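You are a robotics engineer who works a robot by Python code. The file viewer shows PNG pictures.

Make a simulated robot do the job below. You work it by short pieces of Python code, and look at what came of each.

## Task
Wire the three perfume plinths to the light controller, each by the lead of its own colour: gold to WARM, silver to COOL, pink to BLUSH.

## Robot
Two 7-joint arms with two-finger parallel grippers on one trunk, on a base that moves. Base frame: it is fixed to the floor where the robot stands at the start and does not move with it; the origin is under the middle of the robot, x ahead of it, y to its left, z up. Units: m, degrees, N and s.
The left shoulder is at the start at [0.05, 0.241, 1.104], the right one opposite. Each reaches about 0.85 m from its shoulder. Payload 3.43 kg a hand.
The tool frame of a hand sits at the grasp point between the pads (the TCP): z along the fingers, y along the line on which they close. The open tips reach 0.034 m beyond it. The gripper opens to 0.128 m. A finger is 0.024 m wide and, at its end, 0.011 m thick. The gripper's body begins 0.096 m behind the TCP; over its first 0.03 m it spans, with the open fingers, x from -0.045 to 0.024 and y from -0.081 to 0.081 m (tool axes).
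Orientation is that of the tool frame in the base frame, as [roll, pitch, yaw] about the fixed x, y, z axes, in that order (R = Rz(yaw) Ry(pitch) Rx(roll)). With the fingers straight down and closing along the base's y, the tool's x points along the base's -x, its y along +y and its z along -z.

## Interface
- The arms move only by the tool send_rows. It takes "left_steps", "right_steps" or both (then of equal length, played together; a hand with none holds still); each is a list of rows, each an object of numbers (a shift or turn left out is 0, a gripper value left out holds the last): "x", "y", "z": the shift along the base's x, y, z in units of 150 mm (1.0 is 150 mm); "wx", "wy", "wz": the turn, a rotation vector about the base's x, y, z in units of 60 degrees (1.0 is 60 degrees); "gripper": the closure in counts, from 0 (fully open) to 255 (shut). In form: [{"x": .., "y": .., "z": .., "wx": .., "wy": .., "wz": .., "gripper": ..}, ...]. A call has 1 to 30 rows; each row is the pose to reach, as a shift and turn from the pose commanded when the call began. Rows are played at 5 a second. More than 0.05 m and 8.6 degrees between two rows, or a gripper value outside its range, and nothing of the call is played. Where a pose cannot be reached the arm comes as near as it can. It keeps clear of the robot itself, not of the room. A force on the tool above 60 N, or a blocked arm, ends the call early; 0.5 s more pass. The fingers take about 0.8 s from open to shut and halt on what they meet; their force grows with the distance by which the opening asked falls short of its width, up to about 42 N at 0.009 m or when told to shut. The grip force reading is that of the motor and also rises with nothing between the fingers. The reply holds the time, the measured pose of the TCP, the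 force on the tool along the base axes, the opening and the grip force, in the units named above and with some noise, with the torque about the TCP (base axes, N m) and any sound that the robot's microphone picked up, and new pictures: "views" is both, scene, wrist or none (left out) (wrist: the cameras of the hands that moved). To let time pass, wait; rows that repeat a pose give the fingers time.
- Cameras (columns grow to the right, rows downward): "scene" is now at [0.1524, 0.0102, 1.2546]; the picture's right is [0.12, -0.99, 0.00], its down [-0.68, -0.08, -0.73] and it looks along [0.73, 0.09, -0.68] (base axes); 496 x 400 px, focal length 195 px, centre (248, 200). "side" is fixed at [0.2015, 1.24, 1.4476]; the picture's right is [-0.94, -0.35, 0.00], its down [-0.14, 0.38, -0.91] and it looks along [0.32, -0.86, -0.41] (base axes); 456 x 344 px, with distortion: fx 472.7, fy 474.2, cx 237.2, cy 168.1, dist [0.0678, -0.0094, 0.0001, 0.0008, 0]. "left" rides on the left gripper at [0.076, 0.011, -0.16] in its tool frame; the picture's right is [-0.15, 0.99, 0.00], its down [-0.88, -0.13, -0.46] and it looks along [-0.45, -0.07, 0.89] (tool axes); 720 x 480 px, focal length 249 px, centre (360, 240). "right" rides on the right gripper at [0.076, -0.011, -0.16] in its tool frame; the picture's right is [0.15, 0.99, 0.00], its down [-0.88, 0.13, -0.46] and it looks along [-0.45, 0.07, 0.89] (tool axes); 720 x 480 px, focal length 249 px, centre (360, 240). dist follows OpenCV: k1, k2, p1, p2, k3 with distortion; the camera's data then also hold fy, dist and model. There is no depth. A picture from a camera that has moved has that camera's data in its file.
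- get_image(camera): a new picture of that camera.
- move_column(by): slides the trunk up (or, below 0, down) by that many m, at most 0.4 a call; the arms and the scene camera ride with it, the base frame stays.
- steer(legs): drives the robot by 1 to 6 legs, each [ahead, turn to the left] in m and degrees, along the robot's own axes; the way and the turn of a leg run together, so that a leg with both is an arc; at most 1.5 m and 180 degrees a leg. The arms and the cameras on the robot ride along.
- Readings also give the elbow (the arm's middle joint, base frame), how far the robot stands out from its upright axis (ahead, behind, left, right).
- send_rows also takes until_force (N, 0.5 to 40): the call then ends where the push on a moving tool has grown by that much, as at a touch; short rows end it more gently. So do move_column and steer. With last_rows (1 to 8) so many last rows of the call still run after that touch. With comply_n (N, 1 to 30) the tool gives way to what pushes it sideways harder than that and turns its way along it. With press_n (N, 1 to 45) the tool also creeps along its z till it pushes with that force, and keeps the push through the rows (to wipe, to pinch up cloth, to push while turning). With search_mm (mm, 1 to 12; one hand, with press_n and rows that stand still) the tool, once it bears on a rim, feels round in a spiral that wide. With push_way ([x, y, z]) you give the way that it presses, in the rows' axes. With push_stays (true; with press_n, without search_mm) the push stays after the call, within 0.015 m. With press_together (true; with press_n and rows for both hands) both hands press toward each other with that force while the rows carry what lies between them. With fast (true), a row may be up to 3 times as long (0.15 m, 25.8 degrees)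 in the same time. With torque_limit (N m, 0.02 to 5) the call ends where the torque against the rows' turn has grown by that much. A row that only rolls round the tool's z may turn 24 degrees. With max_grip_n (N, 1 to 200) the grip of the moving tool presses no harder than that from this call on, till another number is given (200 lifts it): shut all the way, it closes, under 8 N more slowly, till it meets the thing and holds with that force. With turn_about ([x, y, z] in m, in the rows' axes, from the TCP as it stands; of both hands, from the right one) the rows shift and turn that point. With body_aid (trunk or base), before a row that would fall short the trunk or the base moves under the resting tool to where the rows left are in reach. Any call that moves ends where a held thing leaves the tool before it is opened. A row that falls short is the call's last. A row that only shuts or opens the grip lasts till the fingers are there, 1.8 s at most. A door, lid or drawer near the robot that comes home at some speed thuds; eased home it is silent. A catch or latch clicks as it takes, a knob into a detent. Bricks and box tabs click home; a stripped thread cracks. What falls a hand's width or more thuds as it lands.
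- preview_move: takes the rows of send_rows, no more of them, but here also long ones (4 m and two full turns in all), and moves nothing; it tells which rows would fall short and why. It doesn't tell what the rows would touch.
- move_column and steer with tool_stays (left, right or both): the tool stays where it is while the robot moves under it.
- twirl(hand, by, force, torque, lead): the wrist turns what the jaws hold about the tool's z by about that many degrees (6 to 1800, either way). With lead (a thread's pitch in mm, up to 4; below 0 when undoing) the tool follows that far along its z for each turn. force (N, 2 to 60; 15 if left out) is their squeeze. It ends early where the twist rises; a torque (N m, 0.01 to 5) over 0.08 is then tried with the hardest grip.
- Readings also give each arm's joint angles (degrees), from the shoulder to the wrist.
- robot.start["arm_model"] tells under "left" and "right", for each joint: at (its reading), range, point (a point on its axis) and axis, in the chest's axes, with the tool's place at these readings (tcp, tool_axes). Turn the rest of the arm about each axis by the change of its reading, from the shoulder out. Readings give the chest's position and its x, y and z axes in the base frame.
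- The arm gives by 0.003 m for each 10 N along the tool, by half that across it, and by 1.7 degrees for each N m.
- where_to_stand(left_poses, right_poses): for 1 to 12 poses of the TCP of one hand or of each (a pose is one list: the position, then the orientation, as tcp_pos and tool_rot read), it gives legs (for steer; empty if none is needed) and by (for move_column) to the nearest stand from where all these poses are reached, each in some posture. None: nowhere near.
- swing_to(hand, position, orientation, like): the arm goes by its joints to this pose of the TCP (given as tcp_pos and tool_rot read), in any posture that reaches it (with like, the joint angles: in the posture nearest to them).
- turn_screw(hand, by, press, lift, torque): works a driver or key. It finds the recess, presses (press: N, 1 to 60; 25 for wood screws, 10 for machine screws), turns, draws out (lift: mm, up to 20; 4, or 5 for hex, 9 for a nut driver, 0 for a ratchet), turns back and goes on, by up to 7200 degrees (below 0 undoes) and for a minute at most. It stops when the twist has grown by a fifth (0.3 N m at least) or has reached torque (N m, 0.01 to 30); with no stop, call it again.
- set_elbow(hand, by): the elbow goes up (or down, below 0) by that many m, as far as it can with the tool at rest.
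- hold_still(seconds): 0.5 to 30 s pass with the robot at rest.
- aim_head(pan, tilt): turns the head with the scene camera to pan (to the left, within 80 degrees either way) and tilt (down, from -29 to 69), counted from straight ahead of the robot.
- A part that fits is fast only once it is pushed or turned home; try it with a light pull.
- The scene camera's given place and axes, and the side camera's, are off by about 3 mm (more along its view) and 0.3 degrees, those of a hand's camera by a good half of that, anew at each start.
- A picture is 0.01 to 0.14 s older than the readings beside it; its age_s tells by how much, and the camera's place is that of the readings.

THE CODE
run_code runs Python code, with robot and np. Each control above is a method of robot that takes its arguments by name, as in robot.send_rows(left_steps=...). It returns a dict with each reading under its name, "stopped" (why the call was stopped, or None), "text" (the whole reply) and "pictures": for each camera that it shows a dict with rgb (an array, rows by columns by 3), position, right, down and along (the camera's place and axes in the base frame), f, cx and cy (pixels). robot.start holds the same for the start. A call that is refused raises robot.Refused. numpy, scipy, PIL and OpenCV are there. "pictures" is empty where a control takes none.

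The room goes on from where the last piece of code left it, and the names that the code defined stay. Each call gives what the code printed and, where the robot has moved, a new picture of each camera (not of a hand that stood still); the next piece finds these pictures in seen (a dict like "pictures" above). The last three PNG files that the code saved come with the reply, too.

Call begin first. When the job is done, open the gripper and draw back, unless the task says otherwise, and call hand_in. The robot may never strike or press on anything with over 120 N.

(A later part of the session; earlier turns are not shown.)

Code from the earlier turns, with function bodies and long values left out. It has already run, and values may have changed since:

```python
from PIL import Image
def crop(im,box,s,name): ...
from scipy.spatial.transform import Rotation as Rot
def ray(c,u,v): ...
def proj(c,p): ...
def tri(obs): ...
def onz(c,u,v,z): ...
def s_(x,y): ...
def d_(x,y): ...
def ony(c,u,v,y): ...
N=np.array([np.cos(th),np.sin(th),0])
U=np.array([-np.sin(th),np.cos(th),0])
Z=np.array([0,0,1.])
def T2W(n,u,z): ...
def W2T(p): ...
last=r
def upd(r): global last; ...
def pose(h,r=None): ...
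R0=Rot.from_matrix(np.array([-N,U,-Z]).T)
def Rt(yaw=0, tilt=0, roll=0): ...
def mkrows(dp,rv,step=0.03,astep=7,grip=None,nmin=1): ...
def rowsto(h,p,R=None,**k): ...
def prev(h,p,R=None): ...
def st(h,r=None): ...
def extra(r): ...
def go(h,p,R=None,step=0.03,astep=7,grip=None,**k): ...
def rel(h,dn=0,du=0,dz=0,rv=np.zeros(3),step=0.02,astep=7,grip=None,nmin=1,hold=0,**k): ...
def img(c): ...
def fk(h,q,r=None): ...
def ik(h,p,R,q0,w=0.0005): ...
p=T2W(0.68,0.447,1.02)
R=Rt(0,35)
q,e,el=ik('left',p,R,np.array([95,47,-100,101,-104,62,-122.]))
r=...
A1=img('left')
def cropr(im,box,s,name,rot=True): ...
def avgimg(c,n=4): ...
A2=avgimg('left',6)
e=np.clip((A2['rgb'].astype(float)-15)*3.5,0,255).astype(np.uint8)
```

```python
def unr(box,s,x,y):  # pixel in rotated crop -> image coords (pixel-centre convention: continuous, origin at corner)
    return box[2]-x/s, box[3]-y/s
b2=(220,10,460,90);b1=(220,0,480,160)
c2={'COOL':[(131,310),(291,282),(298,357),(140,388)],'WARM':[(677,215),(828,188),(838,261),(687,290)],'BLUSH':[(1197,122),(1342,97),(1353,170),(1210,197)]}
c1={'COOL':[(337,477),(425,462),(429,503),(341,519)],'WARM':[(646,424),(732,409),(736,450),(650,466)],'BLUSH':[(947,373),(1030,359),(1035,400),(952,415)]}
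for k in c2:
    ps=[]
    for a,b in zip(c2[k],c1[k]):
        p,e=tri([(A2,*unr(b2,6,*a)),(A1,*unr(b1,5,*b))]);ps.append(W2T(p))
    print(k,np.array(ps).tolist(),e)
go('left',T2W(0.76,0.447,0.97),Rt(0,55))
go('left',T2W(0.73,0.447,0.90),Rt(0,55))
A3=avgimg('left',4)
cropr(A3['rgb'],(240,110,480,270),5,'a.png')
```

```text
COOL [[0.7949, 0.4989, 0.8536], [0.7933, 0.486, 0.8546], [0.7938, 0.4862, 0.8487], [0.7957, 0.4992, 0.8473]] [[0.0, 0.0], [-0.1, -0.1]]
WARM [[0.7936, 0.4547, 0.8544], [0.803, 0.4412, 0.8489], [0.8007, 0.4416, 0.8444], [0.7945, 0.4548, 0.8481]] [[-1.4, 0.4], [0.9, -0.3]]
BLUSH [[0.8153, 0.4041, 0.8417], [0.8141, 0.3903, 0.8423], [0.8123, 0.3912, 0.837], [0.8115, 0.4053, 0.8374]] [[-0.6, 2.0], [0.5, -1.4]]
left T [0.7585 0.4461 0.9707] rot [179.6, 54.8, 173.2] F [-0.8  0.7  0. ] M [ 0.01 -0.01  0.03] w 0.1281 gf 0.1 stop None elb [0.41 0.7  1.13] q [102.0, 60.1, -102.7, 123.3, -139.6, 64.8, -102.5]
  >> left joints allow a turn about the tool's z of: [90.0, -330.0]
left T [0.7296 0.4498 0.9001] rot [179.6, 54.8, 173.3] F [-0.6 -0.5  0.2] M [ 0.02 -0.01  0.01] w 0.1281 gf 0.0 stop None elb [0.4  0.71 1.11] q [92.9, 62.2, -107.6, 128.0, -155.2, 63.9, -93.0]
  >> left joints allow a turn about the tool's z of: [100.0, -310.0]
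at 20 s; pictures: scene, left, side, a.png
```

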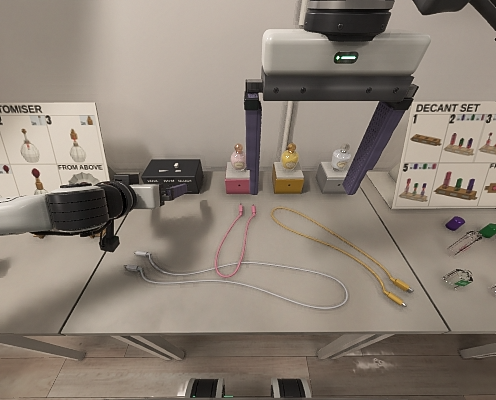

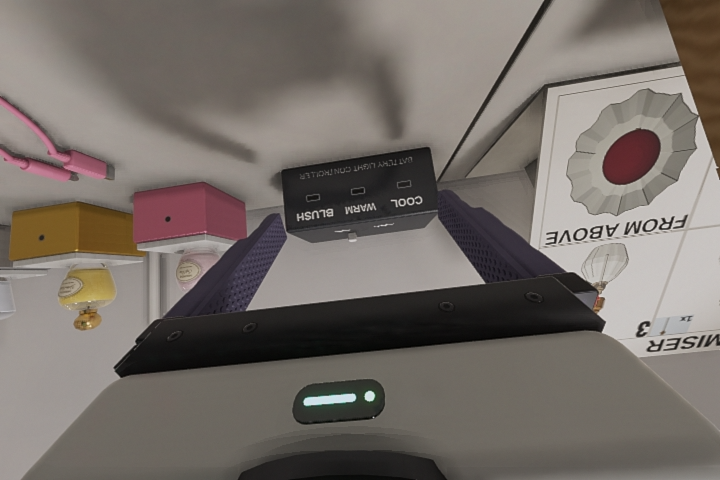

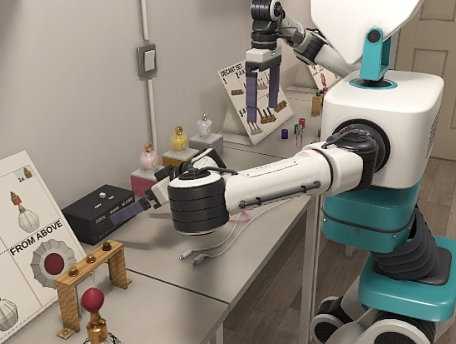

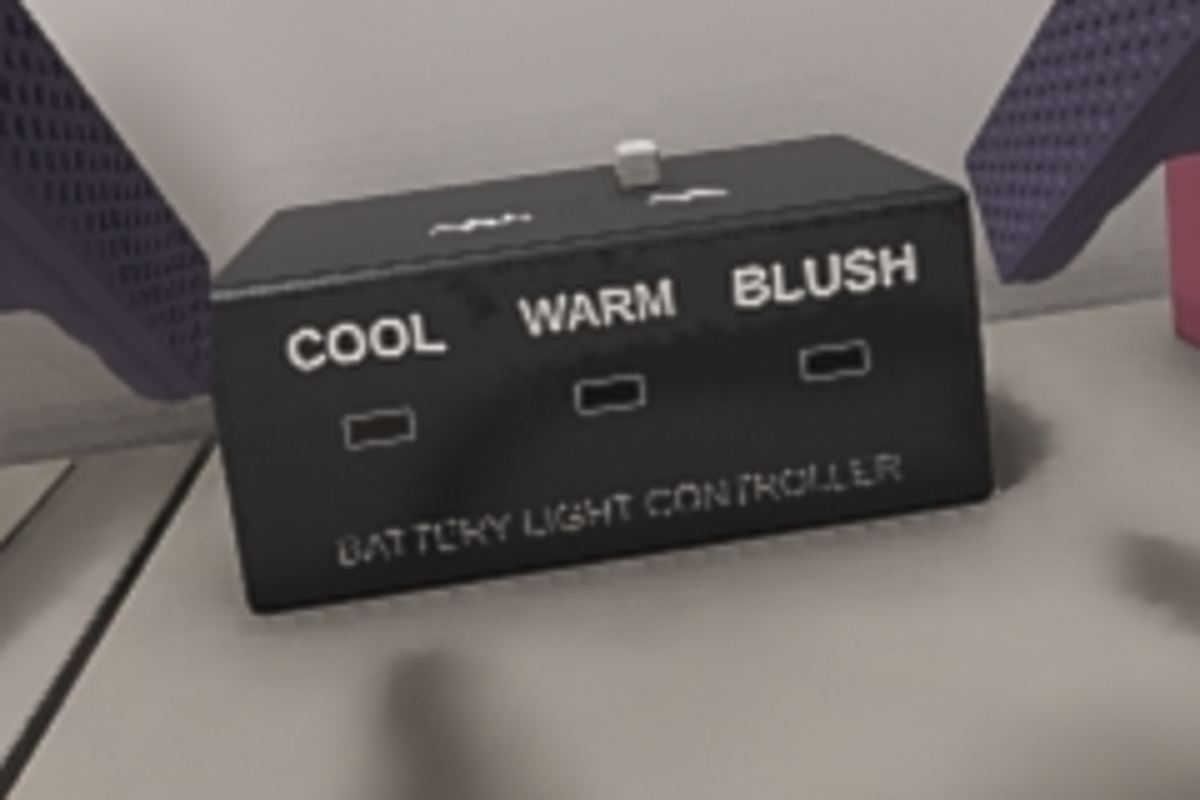

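```python
go('left',T2W(0.70,0.447,0.98),Rt(0,20))
print(W2T(onz(seen['scene'],398,301,0.805)),W2T(onz(seen['scene'],404,286,0.805)))
print(prev('right',T2W(0.53,-0.12,0.90),Rt(0,0)))
go('right',T2W(0.53,-0.10,1.0),Rt(0,0))
go('right',T2W(0.53,-0.11,0.89),Rt(0,0))
G1=avgimg('right',4)
cropr(G1['rgb'],(240,90,480,270),5,'a.png')
```

```text
left T [0.7011 0.4459 0.9815] rot [179.9, 19.8, 174.3] F [ 0.8 -0.2  0.1] M [-0.    0.01 -0.03] w 0.1281 gf 0.1 stop None elb [0.43 0.68 1.17] q [110.6, 52.5, -97.4, 107.4, -91.8, 83.7, -124.4]
  >> left joints allow a turn about the tool's z of: [40.0, -290.0]
[ 0.4801 -0.1167  0.805 ] [ 0.5113 -0.1474  0.805 ]
every row is in reach
right T [ 0.5282 -0.1026  0.9973] rot [179.8, 0.1, 173.4] F [-0.2 -0.3  0.3] M [-0.    0.02 -0.02] w 0.1278 gf 0.1 stop None elb [ 0.35 -0.32  1.14] q [110.9, 71.3, -85.9, 123.1, -70.7, 105.8, -125.1]
  >> right joints allow a turn about the tool's z of: [300.0, -40.0]
right T [ 0.5304 -0.1096  0.8907] rot [-179.5, -0.3, 174.0] F [-1.   0.3  0.3] M [ 0.01 -0.06 -0.02] w 0.1278 gf 0.0 stop None elb [ 0.33 -0.33  1.12] q [102.1, 75.2, -97.5, 128.1, -85.0, 92.0, -127.7]
  >> right joints allow a turn about the tool's z of: [300.0, -40.0]
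at 25 s; pictures: scene, right, left, side, a.png
```

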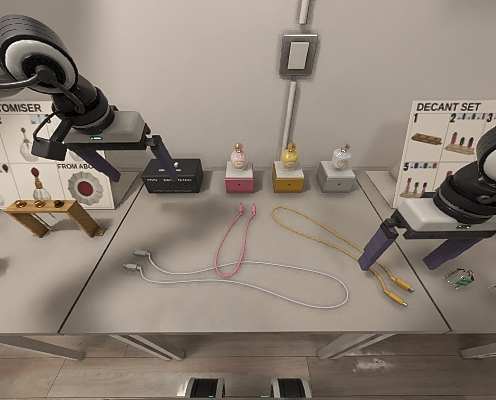

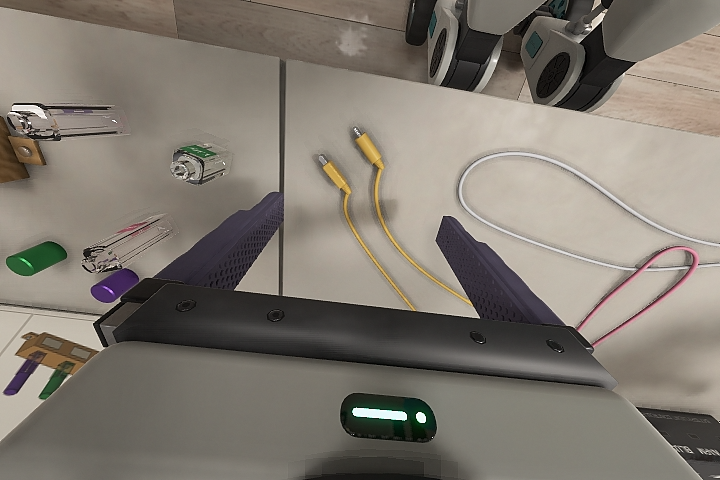

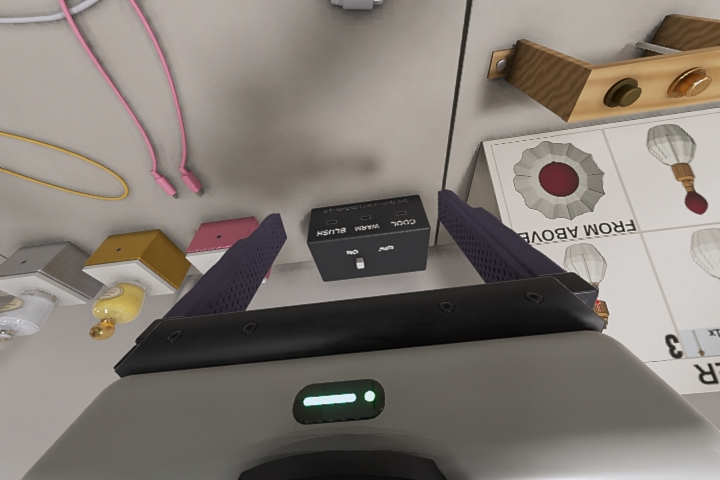

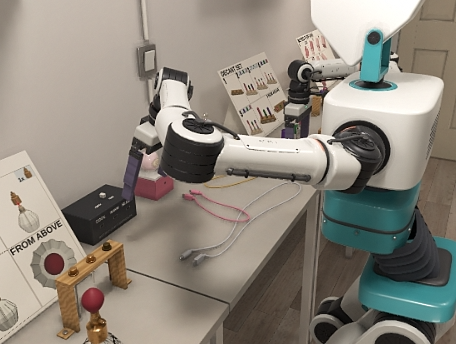

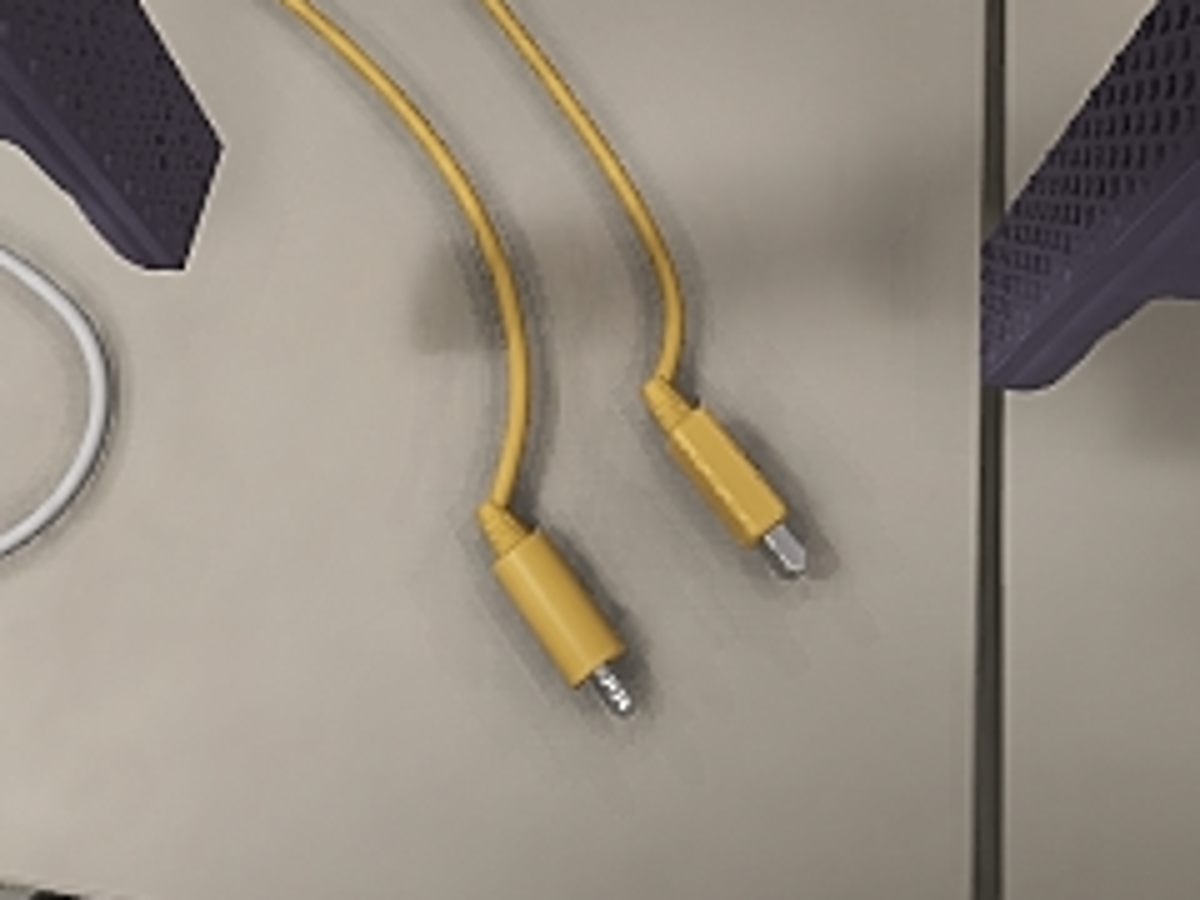

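```python
bx=(240,90,480,270)
def tz(c,bx,s,x,y,z):return W2T(onz(c,*unr(bx,s,x,y),z))
print('usb boot',tz(G1,bx,5,655,385,0.81),'body rear',tz(G1,bx,5,685,418,0.815),'body front',tz(G1,bx,5,768,527,0.815),'tip',tz(G1,bx,5,797,570,0.812))
print('bar boot',tz(G1,bx,5,492,510,0.806),'body rear',tz(G1,bx,5,515,545,0.806),'body front',tz(G1,bx,5,600,668,0.806),'tip',tz(G1,bx,5,625,710,0.806))
p=T2W(0.535,-0.10,0.90);R=Rt(35,35)
print(prev('right',p,R))
```

```text
usb boot [ 0.525 -0.122  0.81 ] body rear [ 0.5181 -0.1284  0.815 ] body front [ 0.5004 -0.1458  0.815 ] tip [ 0.4942 -0.152   0.812 ]
bar boot [ 0.4974 -0.0944  0.806 ] body rear [ 0.4917 -0.1     0.806 ] body front [ 0.4729 -0.1189  0.806 ] tip [ 0.4668 -0.1244  0.806 ]
right hand would fall short: row 7 (row 7: joint 4, 7 at its end (1 is at the shoulder); short by 0.001 m and 4.0 degrees; another posture of the arm reaches the last pose; with body_aid the robot looks for a place from which the rows are in reach)
at 25 s; pictures: scene, side
```

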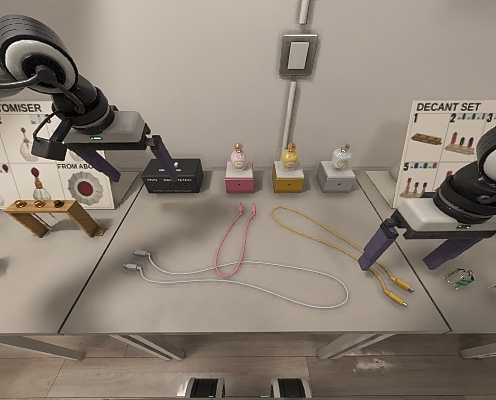

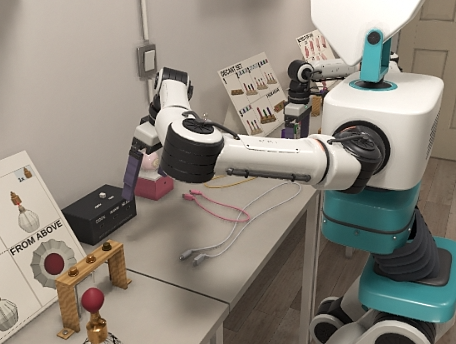

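```python
go('right',T2W(0.58,-0.05,0.97),Rt(0,10))
go('left',T2W(0.60,0.50,0.89),Rt(0,0))
V1=avgimg('left',4)
cropr(V1['rgb'],(240,90,480,270),5,'a.png')
go('right',T2W(0.74,0.20,0.97),Rt(0,20))
go('right',T2W(0.755,0.20,0.875),Rt(0,20))
K1=avgimg('right',4)
cropr(K1['rgb'],(240,110,480,290),5,'b.png')
```

```text
right T [ 0.5818 -0.0478  0.9714] rot [179.9, 10.0, 173.9] F [-0.6  0.2 -0.1] M [ 0.02  0.   -0.01] w 0.1278 gf 0.0 stop None elb [ 0.39 -0.3   1.15] q [108.5, 62.3, -89.2, 124.3, -82.0, 94.5, -118.1]
  >> right joints allow a turn about the tool's z of: [290.0, -50.0]
left T [0.5973 0.4984 0.8888] rot [180.0, 0.1, 174.0] F [-0.9 -0.9 -0.3] M [0.04 0.01 0.01] w 0.1281 gf 0.0 stop None elb [0.39 0.71 1.13] q [104.2, 64.6, -102.0, 114.9, -84.1, 88.3, -130.0]
  >> left joints allow a turn about the tool's z of: [40.0, -300.0]
right T [0.7397 0.1975 0.9708] rot [-179.7, 20.0, 173.9] F [-0.6  0.6  0.4] M [ 0.02 -0.04 -0.02] w 0.1278 gf 0.1 stop None elb [ 0.54 -0.07  1.18] q [105.3, 10.3, -93.4, 80.2, -93.9, 85.2, -110.2]
  >> right joints allow a turn about the tool's z of: [280.0, -60.0]
right T [0.754  0.2025 0.8734] rot [179.7, 20.1, 173.7] F [-0.7  0.7  0.2] M [ 0.03 -0.01 -0.03] w 0.1278 gf 0.0 stop None elb [ 0.55 -0.07  1.12] q [96.2, 9.2, -99.0, 78.7, -101.4, 76.2, -108.3]
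  >> right joints allow a turn about the tool's z of: [310.0, -60.0]
at 32 s; pictures: scene, right, left, side, a.png, b.png
```

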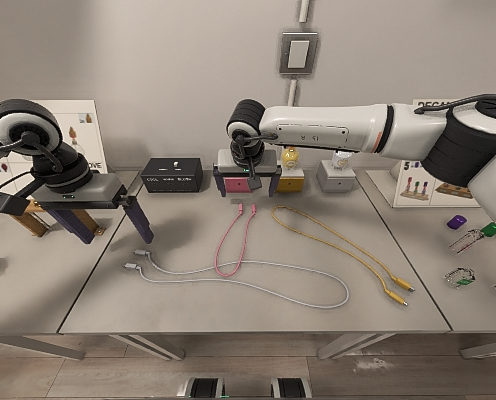

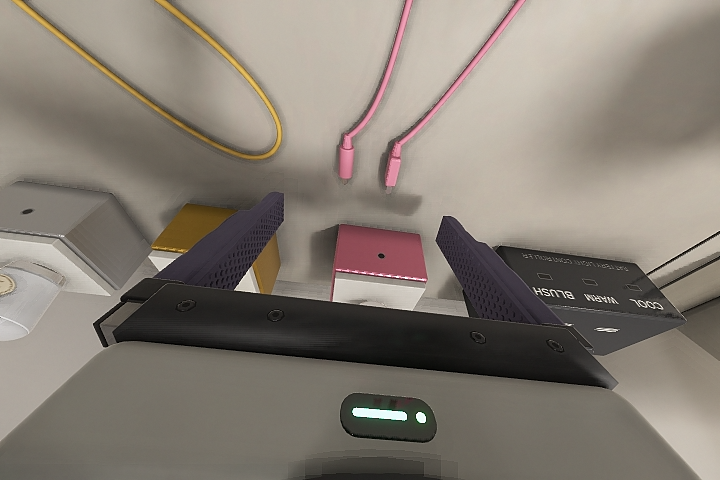

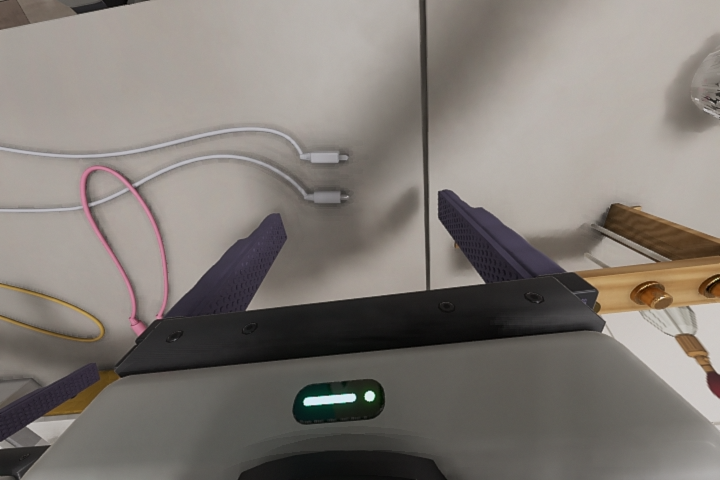

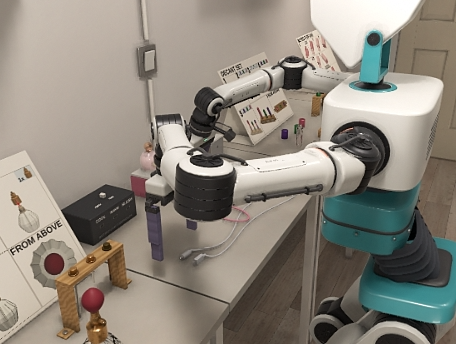

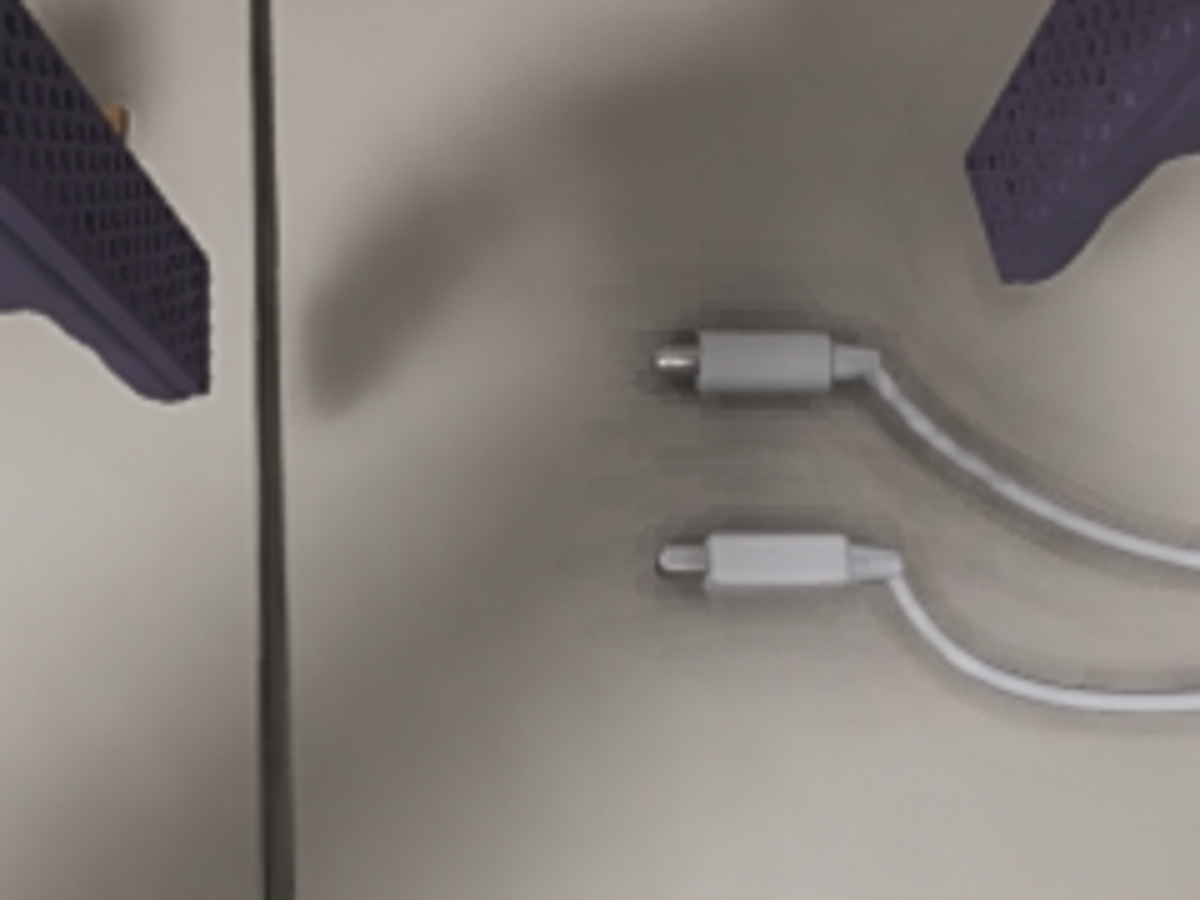

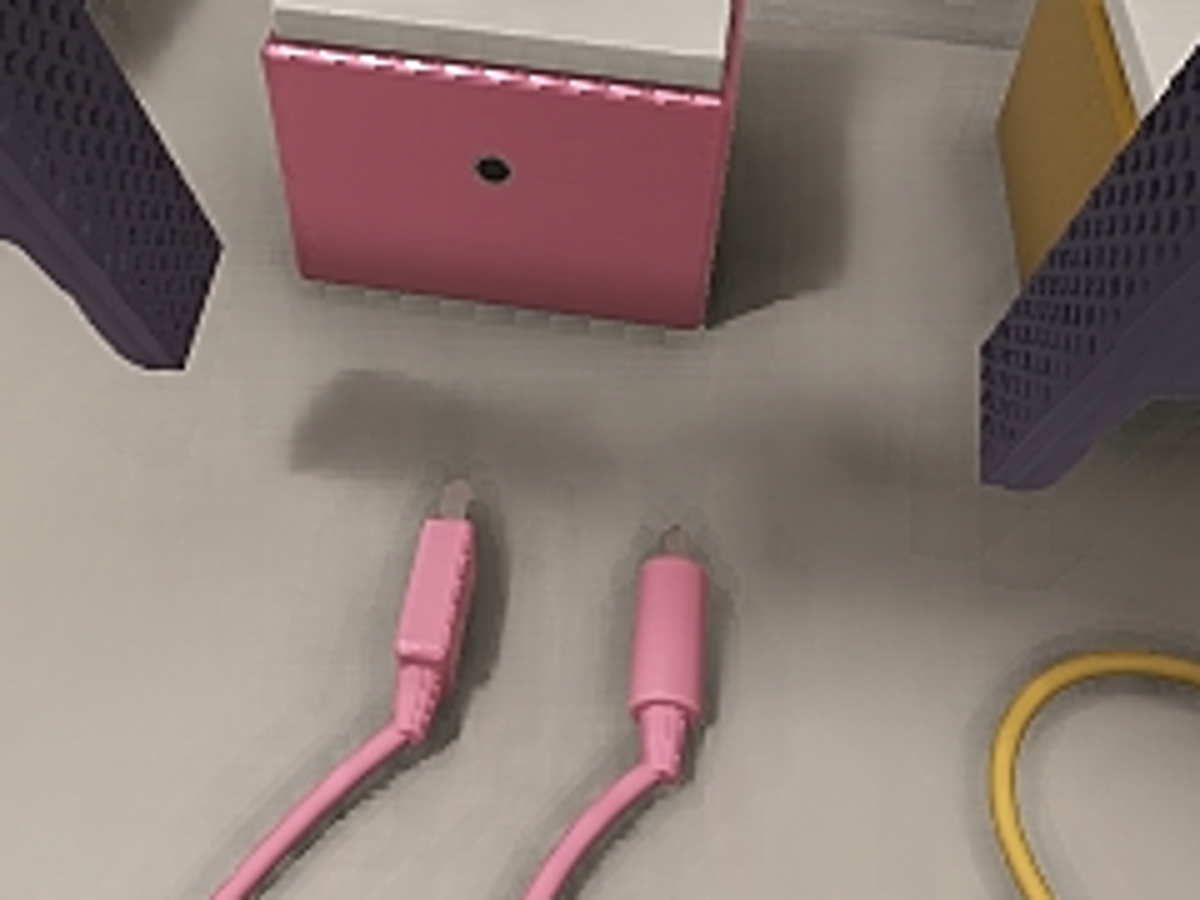

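```python
bx=(240,110,480,290)
print('usb front',tz(K1,bx,5,450,520,0.817),'rear',tz(K1,bx,5,422,652,0.817),'tip',tz(K1,bx,5,458,483,0.815))
print('bar front',tz(K1,bx,5,673,570,0.807),'rear',tz(K1,bx,5,665,715,0.807))
print('plinth base',tz(K1,bx,5,302,277,0.801),tz(K1,bx,5,704,328,0.801))
go('right',T2W(0.68,0.05,0.97),Rt(0,10))
go('right',T2W(0.62,-0.05,0.97),Rt(0,10))
go('left',T2W(0.70,0.36,0.90),Rt(0,0),grip=255)
go('left',T2W(0.70,0.36,0.85),Rt(0,0),grip=255)
r=rel('left',dz=-0.025,step=0.002,until_force=3)
r=upd(robot.hold_still(seconds=0.6));st('left')
```

```text
usb front [0.7499 0.2241 0.817 ] rear [0.7252 0.2229 0.817 ] tip [0.7591 0.2249 0.815 ]
bar front [0.753  0.1852 0.807 ] rear [0.7262 0.1839 0.807 ]
plinth base [0.8176 0.2739 0.801 ] [0.8184 0.1843 0.801 ]
right T [0.6794 0.0507 0.9707] rot [180.0, 10.0, 173.9] F [-0.7 -0.1  0.3] M [-0.03 -0.01 -0.01] w 0.1278 gf 0.0 stop None elb [ 0.48 -0.21  1.17] q [107.4, 36.7, -93.1, 99.9, -83.9, 90.3, -117.1]
  >> right joints allow a turn about the tool's z of: [290.0, -50.0]
right T [ 0.6219 -0.0509  0.9719] rot [179.8, 10.0, 173.8] F [-0.3  0.3  0.3] M [0.03 0.02 0.  ] w 0.1278 gf 0.2 stop None elb [ 0.41 -0.29  1.15] q [108.4, 58.4, -91.2, 115.7, -83.5, 93.2, -122.9]
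  >> right joints allow a turn about the tool's z of: [290.0, -50.0]
left T [0.7002 0.3614 0.8986] rot [179.9, 0.1, 173.8] F [ 0.4 -0.8 -0.1] M [ 0.02 -0.01  0.  ] w 0.0001 gf 31.9 stop None elb [0.51 0.59 1.15] q [102.5, 32.2, -101.1, 87.3, -79.2, 86.2, -126.0]
  >> left joints allow a turn about the tool's z of: [40.0, -310.0]
left T [0.7013 0.3593 0.85  ] rot [179.9, 0.1, 173.8] F [-0.8 -0.4  0.3] M [-0.   -0.05 -0.01] w 0.0001 gf 32.1 stop None elb [0.52 0.59 1.13] q [97.5, 31.9, -102.9, 87.4, -83.1, 81.4, -125.5]
  >> left joints allow a turn about the tool's z of: [40.0, -300.0]
left T [0.7018 0.3595 0.8333] rot [179.9, 0.1, 173.8] F [ 0.1 -0.7 -0.9] M [-0.    0.01  0.  ] w 0.0001 gf 31.5 stop stopped in row 12 (left hand): the force on the tool changed by as much as was asked; the commanded pose now lies on the row's line, as far along as the tool got elb [0.52 0.59 1.12] q [95.9, 31.7, -103.4, 87.2, -84.4, 80.0, -125.3]
  >> left joints allow a turn about the tool's z of: [40.0, -300.0] | stopped in row 12 (left hand): the force on the tool changed by as much as was asked; the commanded pose now lies on the row's line, as far along as the tool got
left T [0.7013 0.36   0.8343] rot [179.9, 0.2, 173.8] F [ 0.1  0.  -0.5] M [-0.05 -0.02 -0.03] w 0.0001 gf 31.9 stop None elb [0.51 0.59 1.12] q [96.0, 31.9, -103.5, 87.5, -84.4, 79.9, -125.2]
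at 41 s; pictures: scene, right, left, side
```

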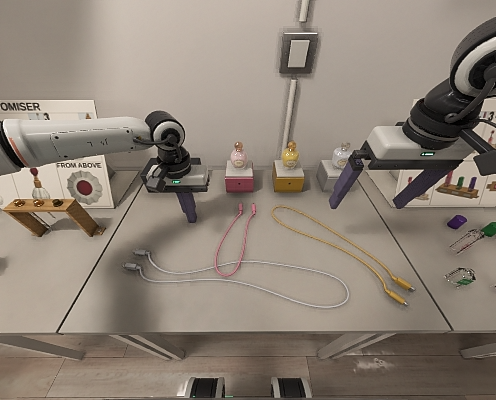

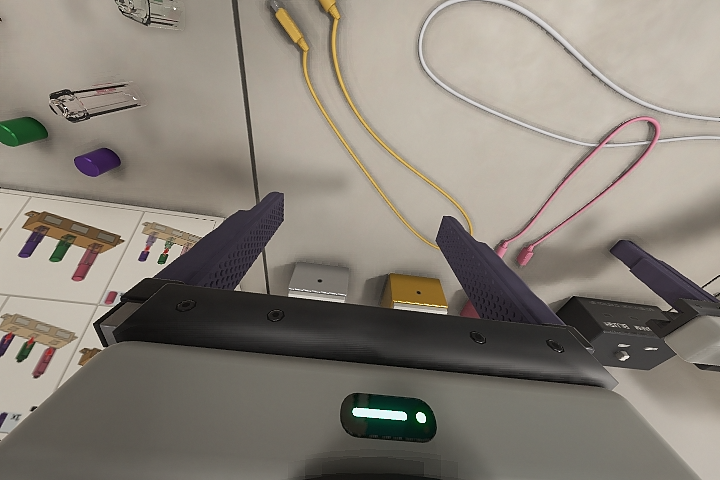

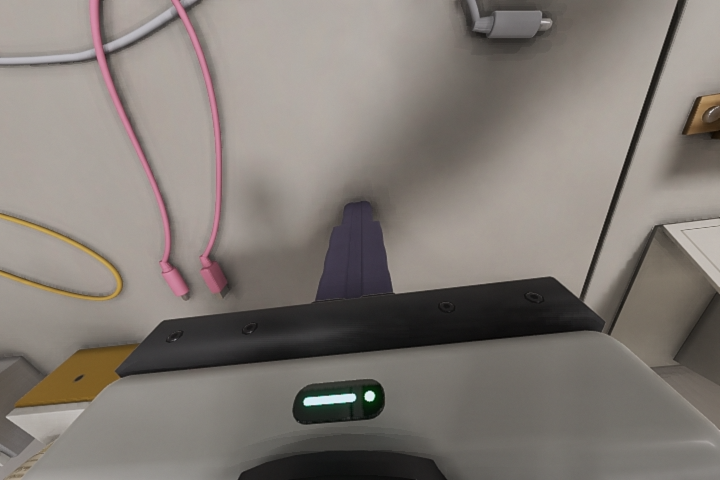

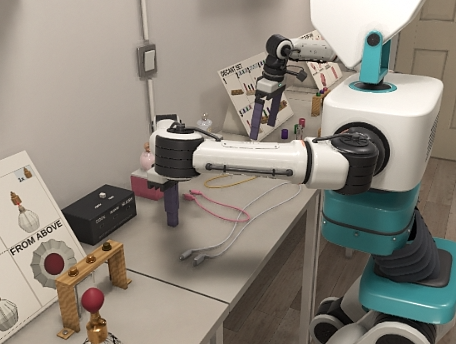

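```python
def cnt(w):return int(round(255*(1-w/0.128)))
def extra(r):
    keys=('time','left_','right_','trunk travel','robot x','stands out','chest','head pan','left joints allow','right joints allow','stopped in')
    ls=[l for l in r['text'].split('\n') if not l.startswith(keys)]
    if ls:print('  >>',' | '.join(ls))
def st(h,r=None,full=False):
    r=r or last
    p,R=pose(h,r);f=np.array(r[h+'_wrist_force'])
    e=(R*R0.inv()).as_matrix();B=np.array([N,U,Z]);e=Rot.from_matrix(B@e@B.T).as_euler('ZXY',degrees=True)
    print(h[0],'T',W2T(p),'yaw/roll/tilt',np.round([e[0],e[1],-e[2]],1),'F',W2T(f).round(1),'M',W2T(r[h+'_moment']).round(2),'w',r[h+'_grip_width'],'gf',r[h+'_gripper_force'],('STOP '+r['stopped'][:110]) if r['stopped'] else '',('q %s elb %s'%(np.round(r[h+'_joint angles']),W2T(r[h+'_elbow']).round(2))) if full else '')
rel('left',dz=0.04)
go('left',T2W(0.735,0.2235,0.865),Rt(3,0),grip=cnt(0.03))
st('left',full=True)
H=avgimg('left',3)
BX=(280,160,440,280)
cropr(H['rgb'],BX,7,'a.png')
```

```text
l T [0.702  0.3612 0.8739] yaw/roll/tilt [-0.   0.   0.2] F [-0.2 -0.4  0. ] M [-0.05  0.   -0.02] w 0.0001 gf 31.0  
l T [0.7346 0.2219 0.8638] yaw/roll/tilt [ 3.1  0.  -0.5] F [-0.2  0.4 -0.2] M [-0.01  0.03  0.  ] w 0.0301 gf 0.0  
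l T [0.7346 0.2219 0.8638] yaw/roll/tilt [ 3.1  0.  -0.5] F [-0.2  0.4 -0.2] M [-0.01  0.03  0.  ] w 0.0301 gf 0.0  q [  95.    6.  -99.   62.  -81.   85. -122.] elb [0.55 0.46 1.12]
at 43 s; pictures: scene, left, side, a.png
```

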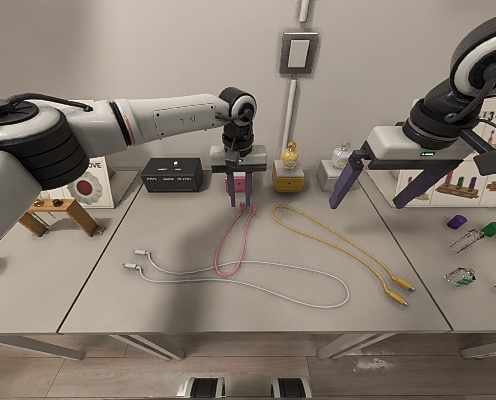

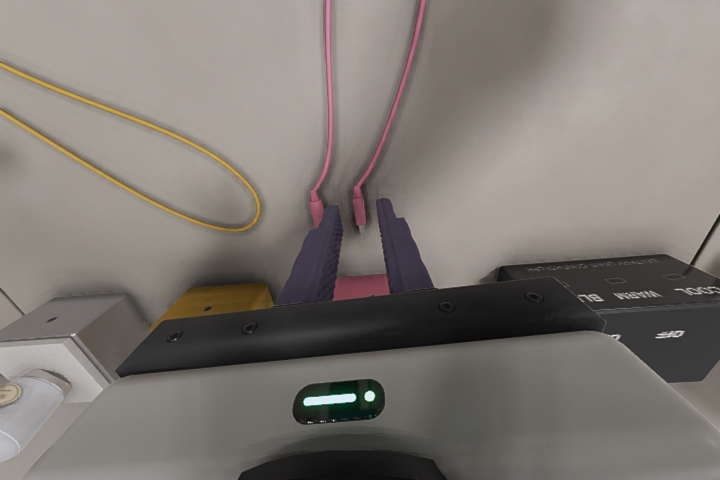

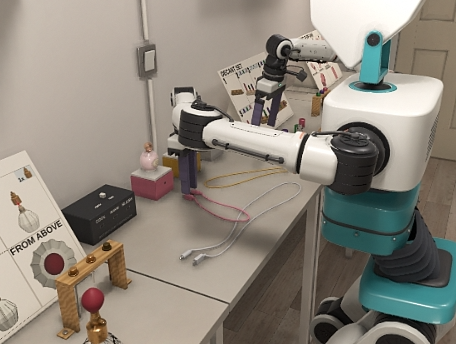

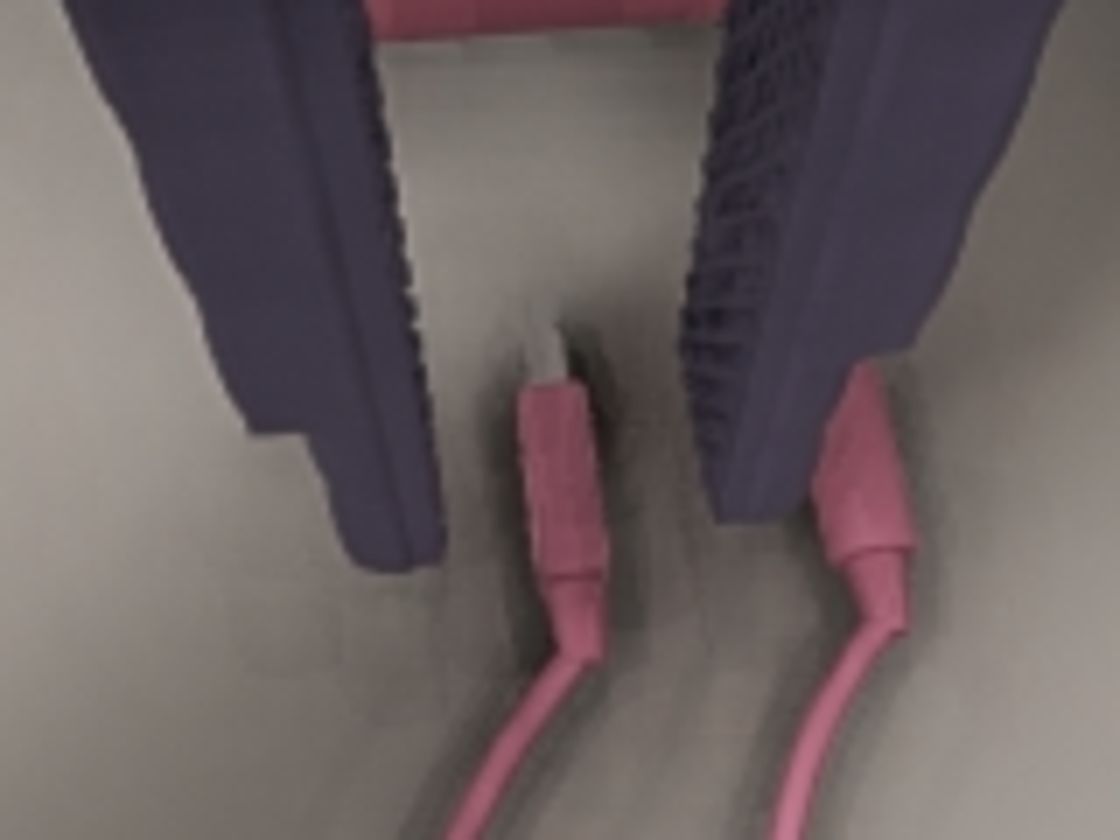

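```python
print(tz(H,BX,7,553,388,0.816),tz(H,BX,7,572,555,0.816))
go('left',T2W(0.735,0.2235,0.837),Rt(3,0),step=0.01,until_force=4)
rel('left',grip=255,hold=3,max_grip_n=20)
rel('left',dz=0.035,step=0.012)
go('left',T2W(0.725,0.33,0.872),Rt(0,0),step=0.02)
H=avgimg('left',3)
cropr(H['rgb'],BX,7,'a.png')
print(prev('right',T2W(0.74,0.25,0.93),Rt(70,45)))
```

```text
[0.7478 0.2209 0.816 ] [0.7254 0.2205 0.816 ]
l T [0.7352 0.2233 0.836 ] yaw/roll/tilt [ 3.2 -0.2 -0. ] F [ 0.3 -0.5  0.4] M [-0.    0.01  0.  ] w 0.0301 gf 0.1  
l T [0.7352 0.2236 0.8365] yaw/roll/tilt [ 3.  -0.1  0.1] F [-0.1 -0.4 -0.7] M [ 0.   -0.01 -0.01] w 0.008 gf 20.7  
l T [0.7347 0.2245 0.8722] yaw/roll/tilt [ 3.1 -0.2  0. ] F [ 0.3 -0.4 -0.6] M [ 0.01  0.   -0.02] w 0.008 gf 20.8  
l T [0.7258 0.3284 0.8735] yaw/roll/tilt [-0.   0.   0.3] F [-0.4 -0.2 -0.1] M [0.03 0.   0.  ] w 0.008 gf 20.6  
right hand would fall short: row 9, 10 (row 9: joint 7 at its end (1 is at the shoulder); short by 0.019 m and 5.0 degrees; another posture of the arm reaches the last pose; with body_aid the robot looks for a place from which the rows are in reach)
at 50 s; pictures: scene, left, side, a.png
```

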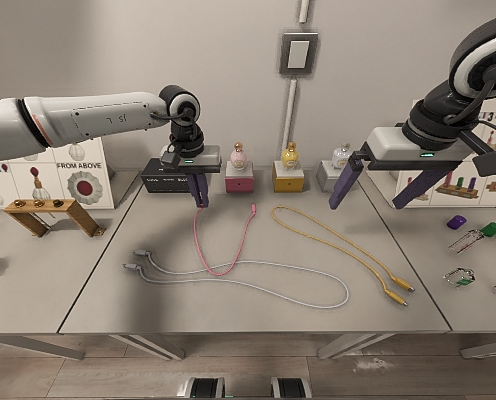

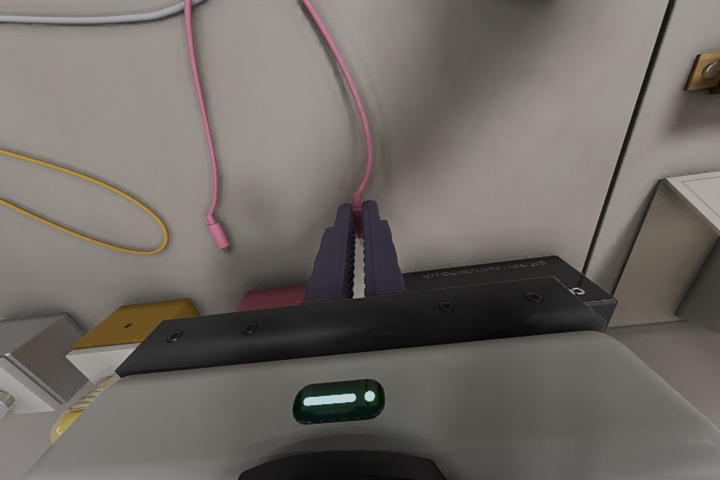

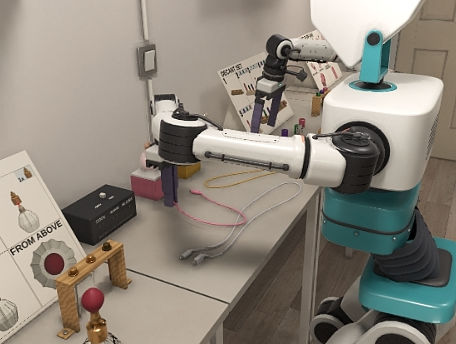

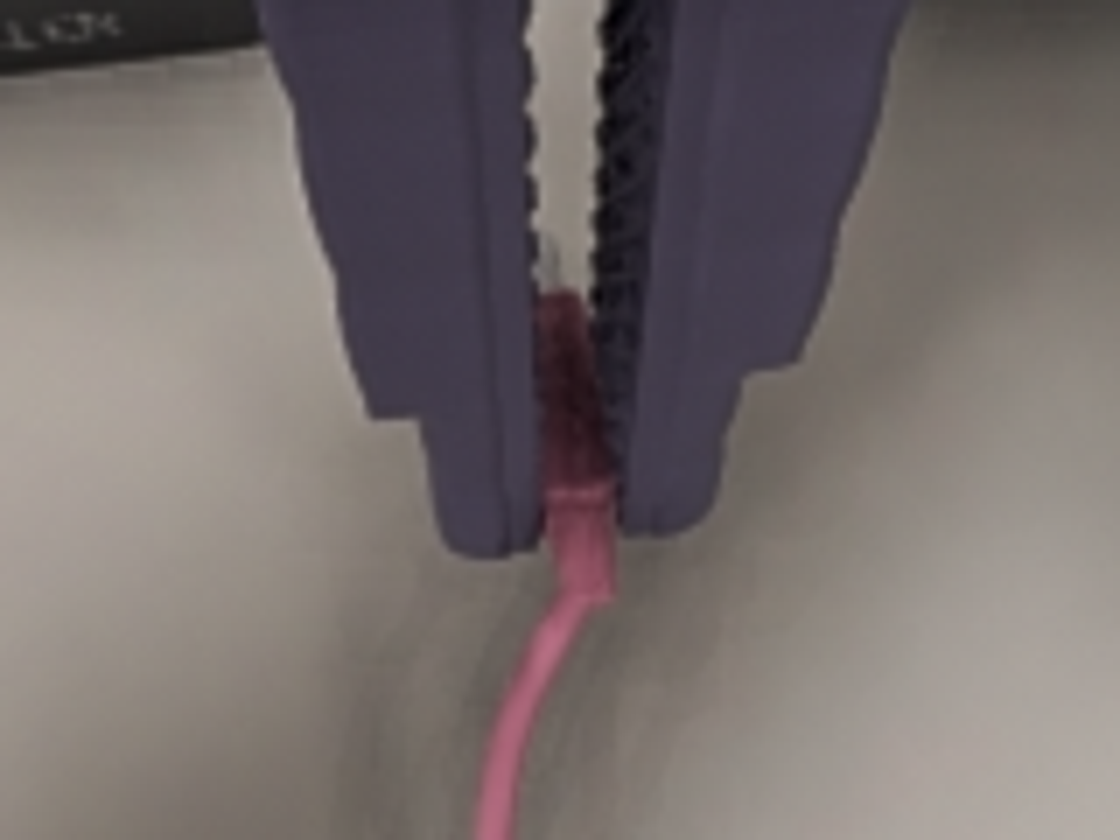

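```python
go('left',T2W(0.725,0.33,0.837),Rt(0,0),step=0.012,until_force=3)
rel('left',grip=cnt(0.04),hold=3)
H=avgimg('left',2);cropr(H['rgb'],BX,7,'a.png')
go('left',T2W(0.725,0.319,0.8455),Rt(0,0),step=0.005)
rel('left',du=-0.016,step=0.002,until_force=5)
H=avgimg('left',3);cropr(H['rgb'],BX,7,'b.png')
```

```text
l T [0.7233 0.3311 0.8377] yaw/roll/tilt [-0.6  0.1  0.2] F [0.2 0.3 0.4] M [-0.02 -0.03  0.02] w 0.008 gf 20.6 STOP stopped in row 4 (left hand): the force on the tool changed by as much as was asked; the commanded pose now li 
l T [0.7233 0.3311 0.8377] yaw/roll/tilt [-0.3  0.1  0.2] F [0.3 0.3 0.1] M [-0.01 -0.    0.01] w 0.0399 gf 0.0  
l T [0.7261 0.3195 0.8438] yaw/roll/tilt [-0.1  0.1 -0.4] F [ 0.1 -0.2 -0.1] M [ 0.03 -0.01 -0.01] w 0.0399 gf 0.0  
l T [0.7262 0.3028 0.8442] yaw/roll/tilt [-0.1  0.1 -0.4] F [ 0.1  0.2 -0.3] M [-0.01  0.02  0.01] w 0.0399 gf 0.1
at 57 s; pictures: scene, left, side, a.png, b.png
```

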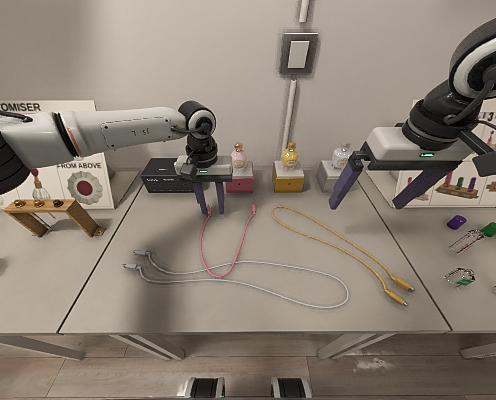

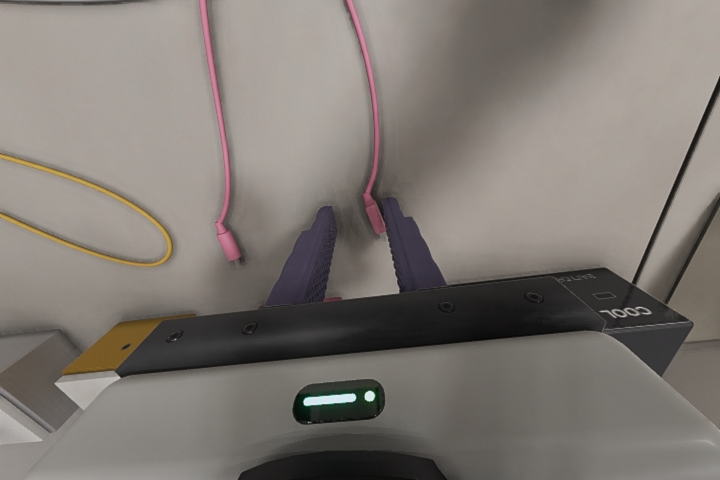

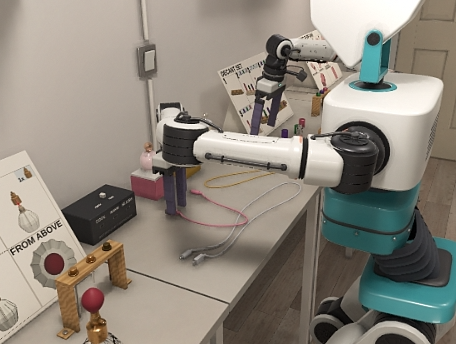

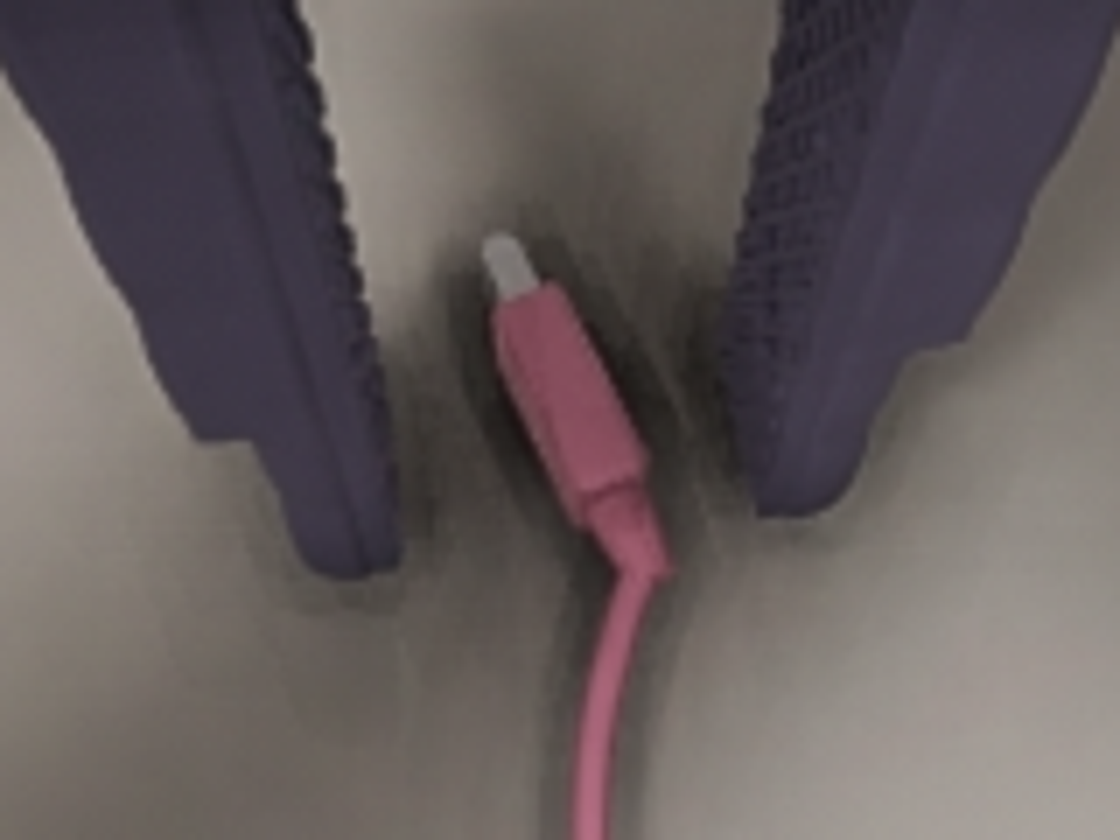

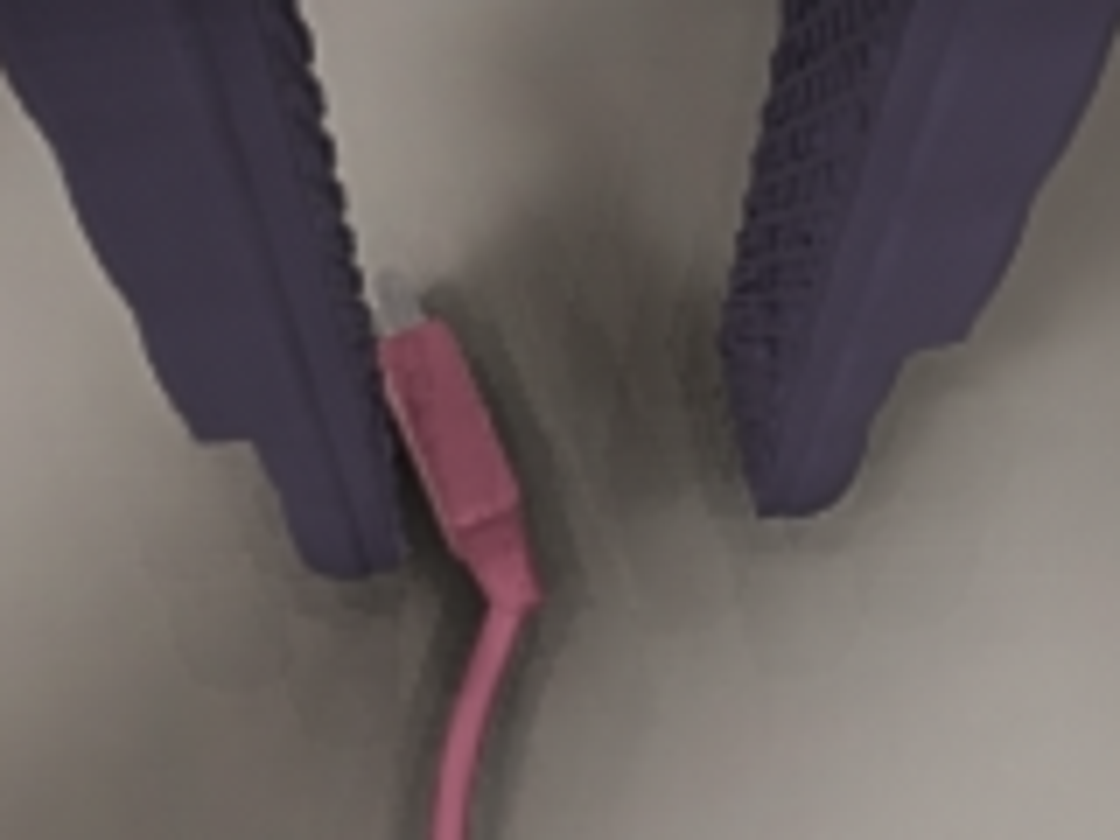

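```python
print(tz(H,BX,7,412,335,0.816),tz(H,BX,7,487,505,0.816))
def tipgo(h,tip,R,**k):
    # move so that the fingertip centre is at tip
    return go(h,np.array(tip)-R.apply([0,0,0.034]),R,**k)
for roll in (45,-45):
    R=Rt(0,0,roll);print(roll,W2T(R.apply([0,0,1])),prev('left',T2W(0.725,0.32,0.812)-R.apply([0,0,0.034]),R))
```

```text
[0.74   0.3185 0.816 ] [0.7177 0.3124 0.816 ]
45 [-0.      0.7071 -0.7071] every row is in reach
-45 [ 0.     -0.7071 -0.7071] every row is in reach
at 57 s; pictures: scene, side
```

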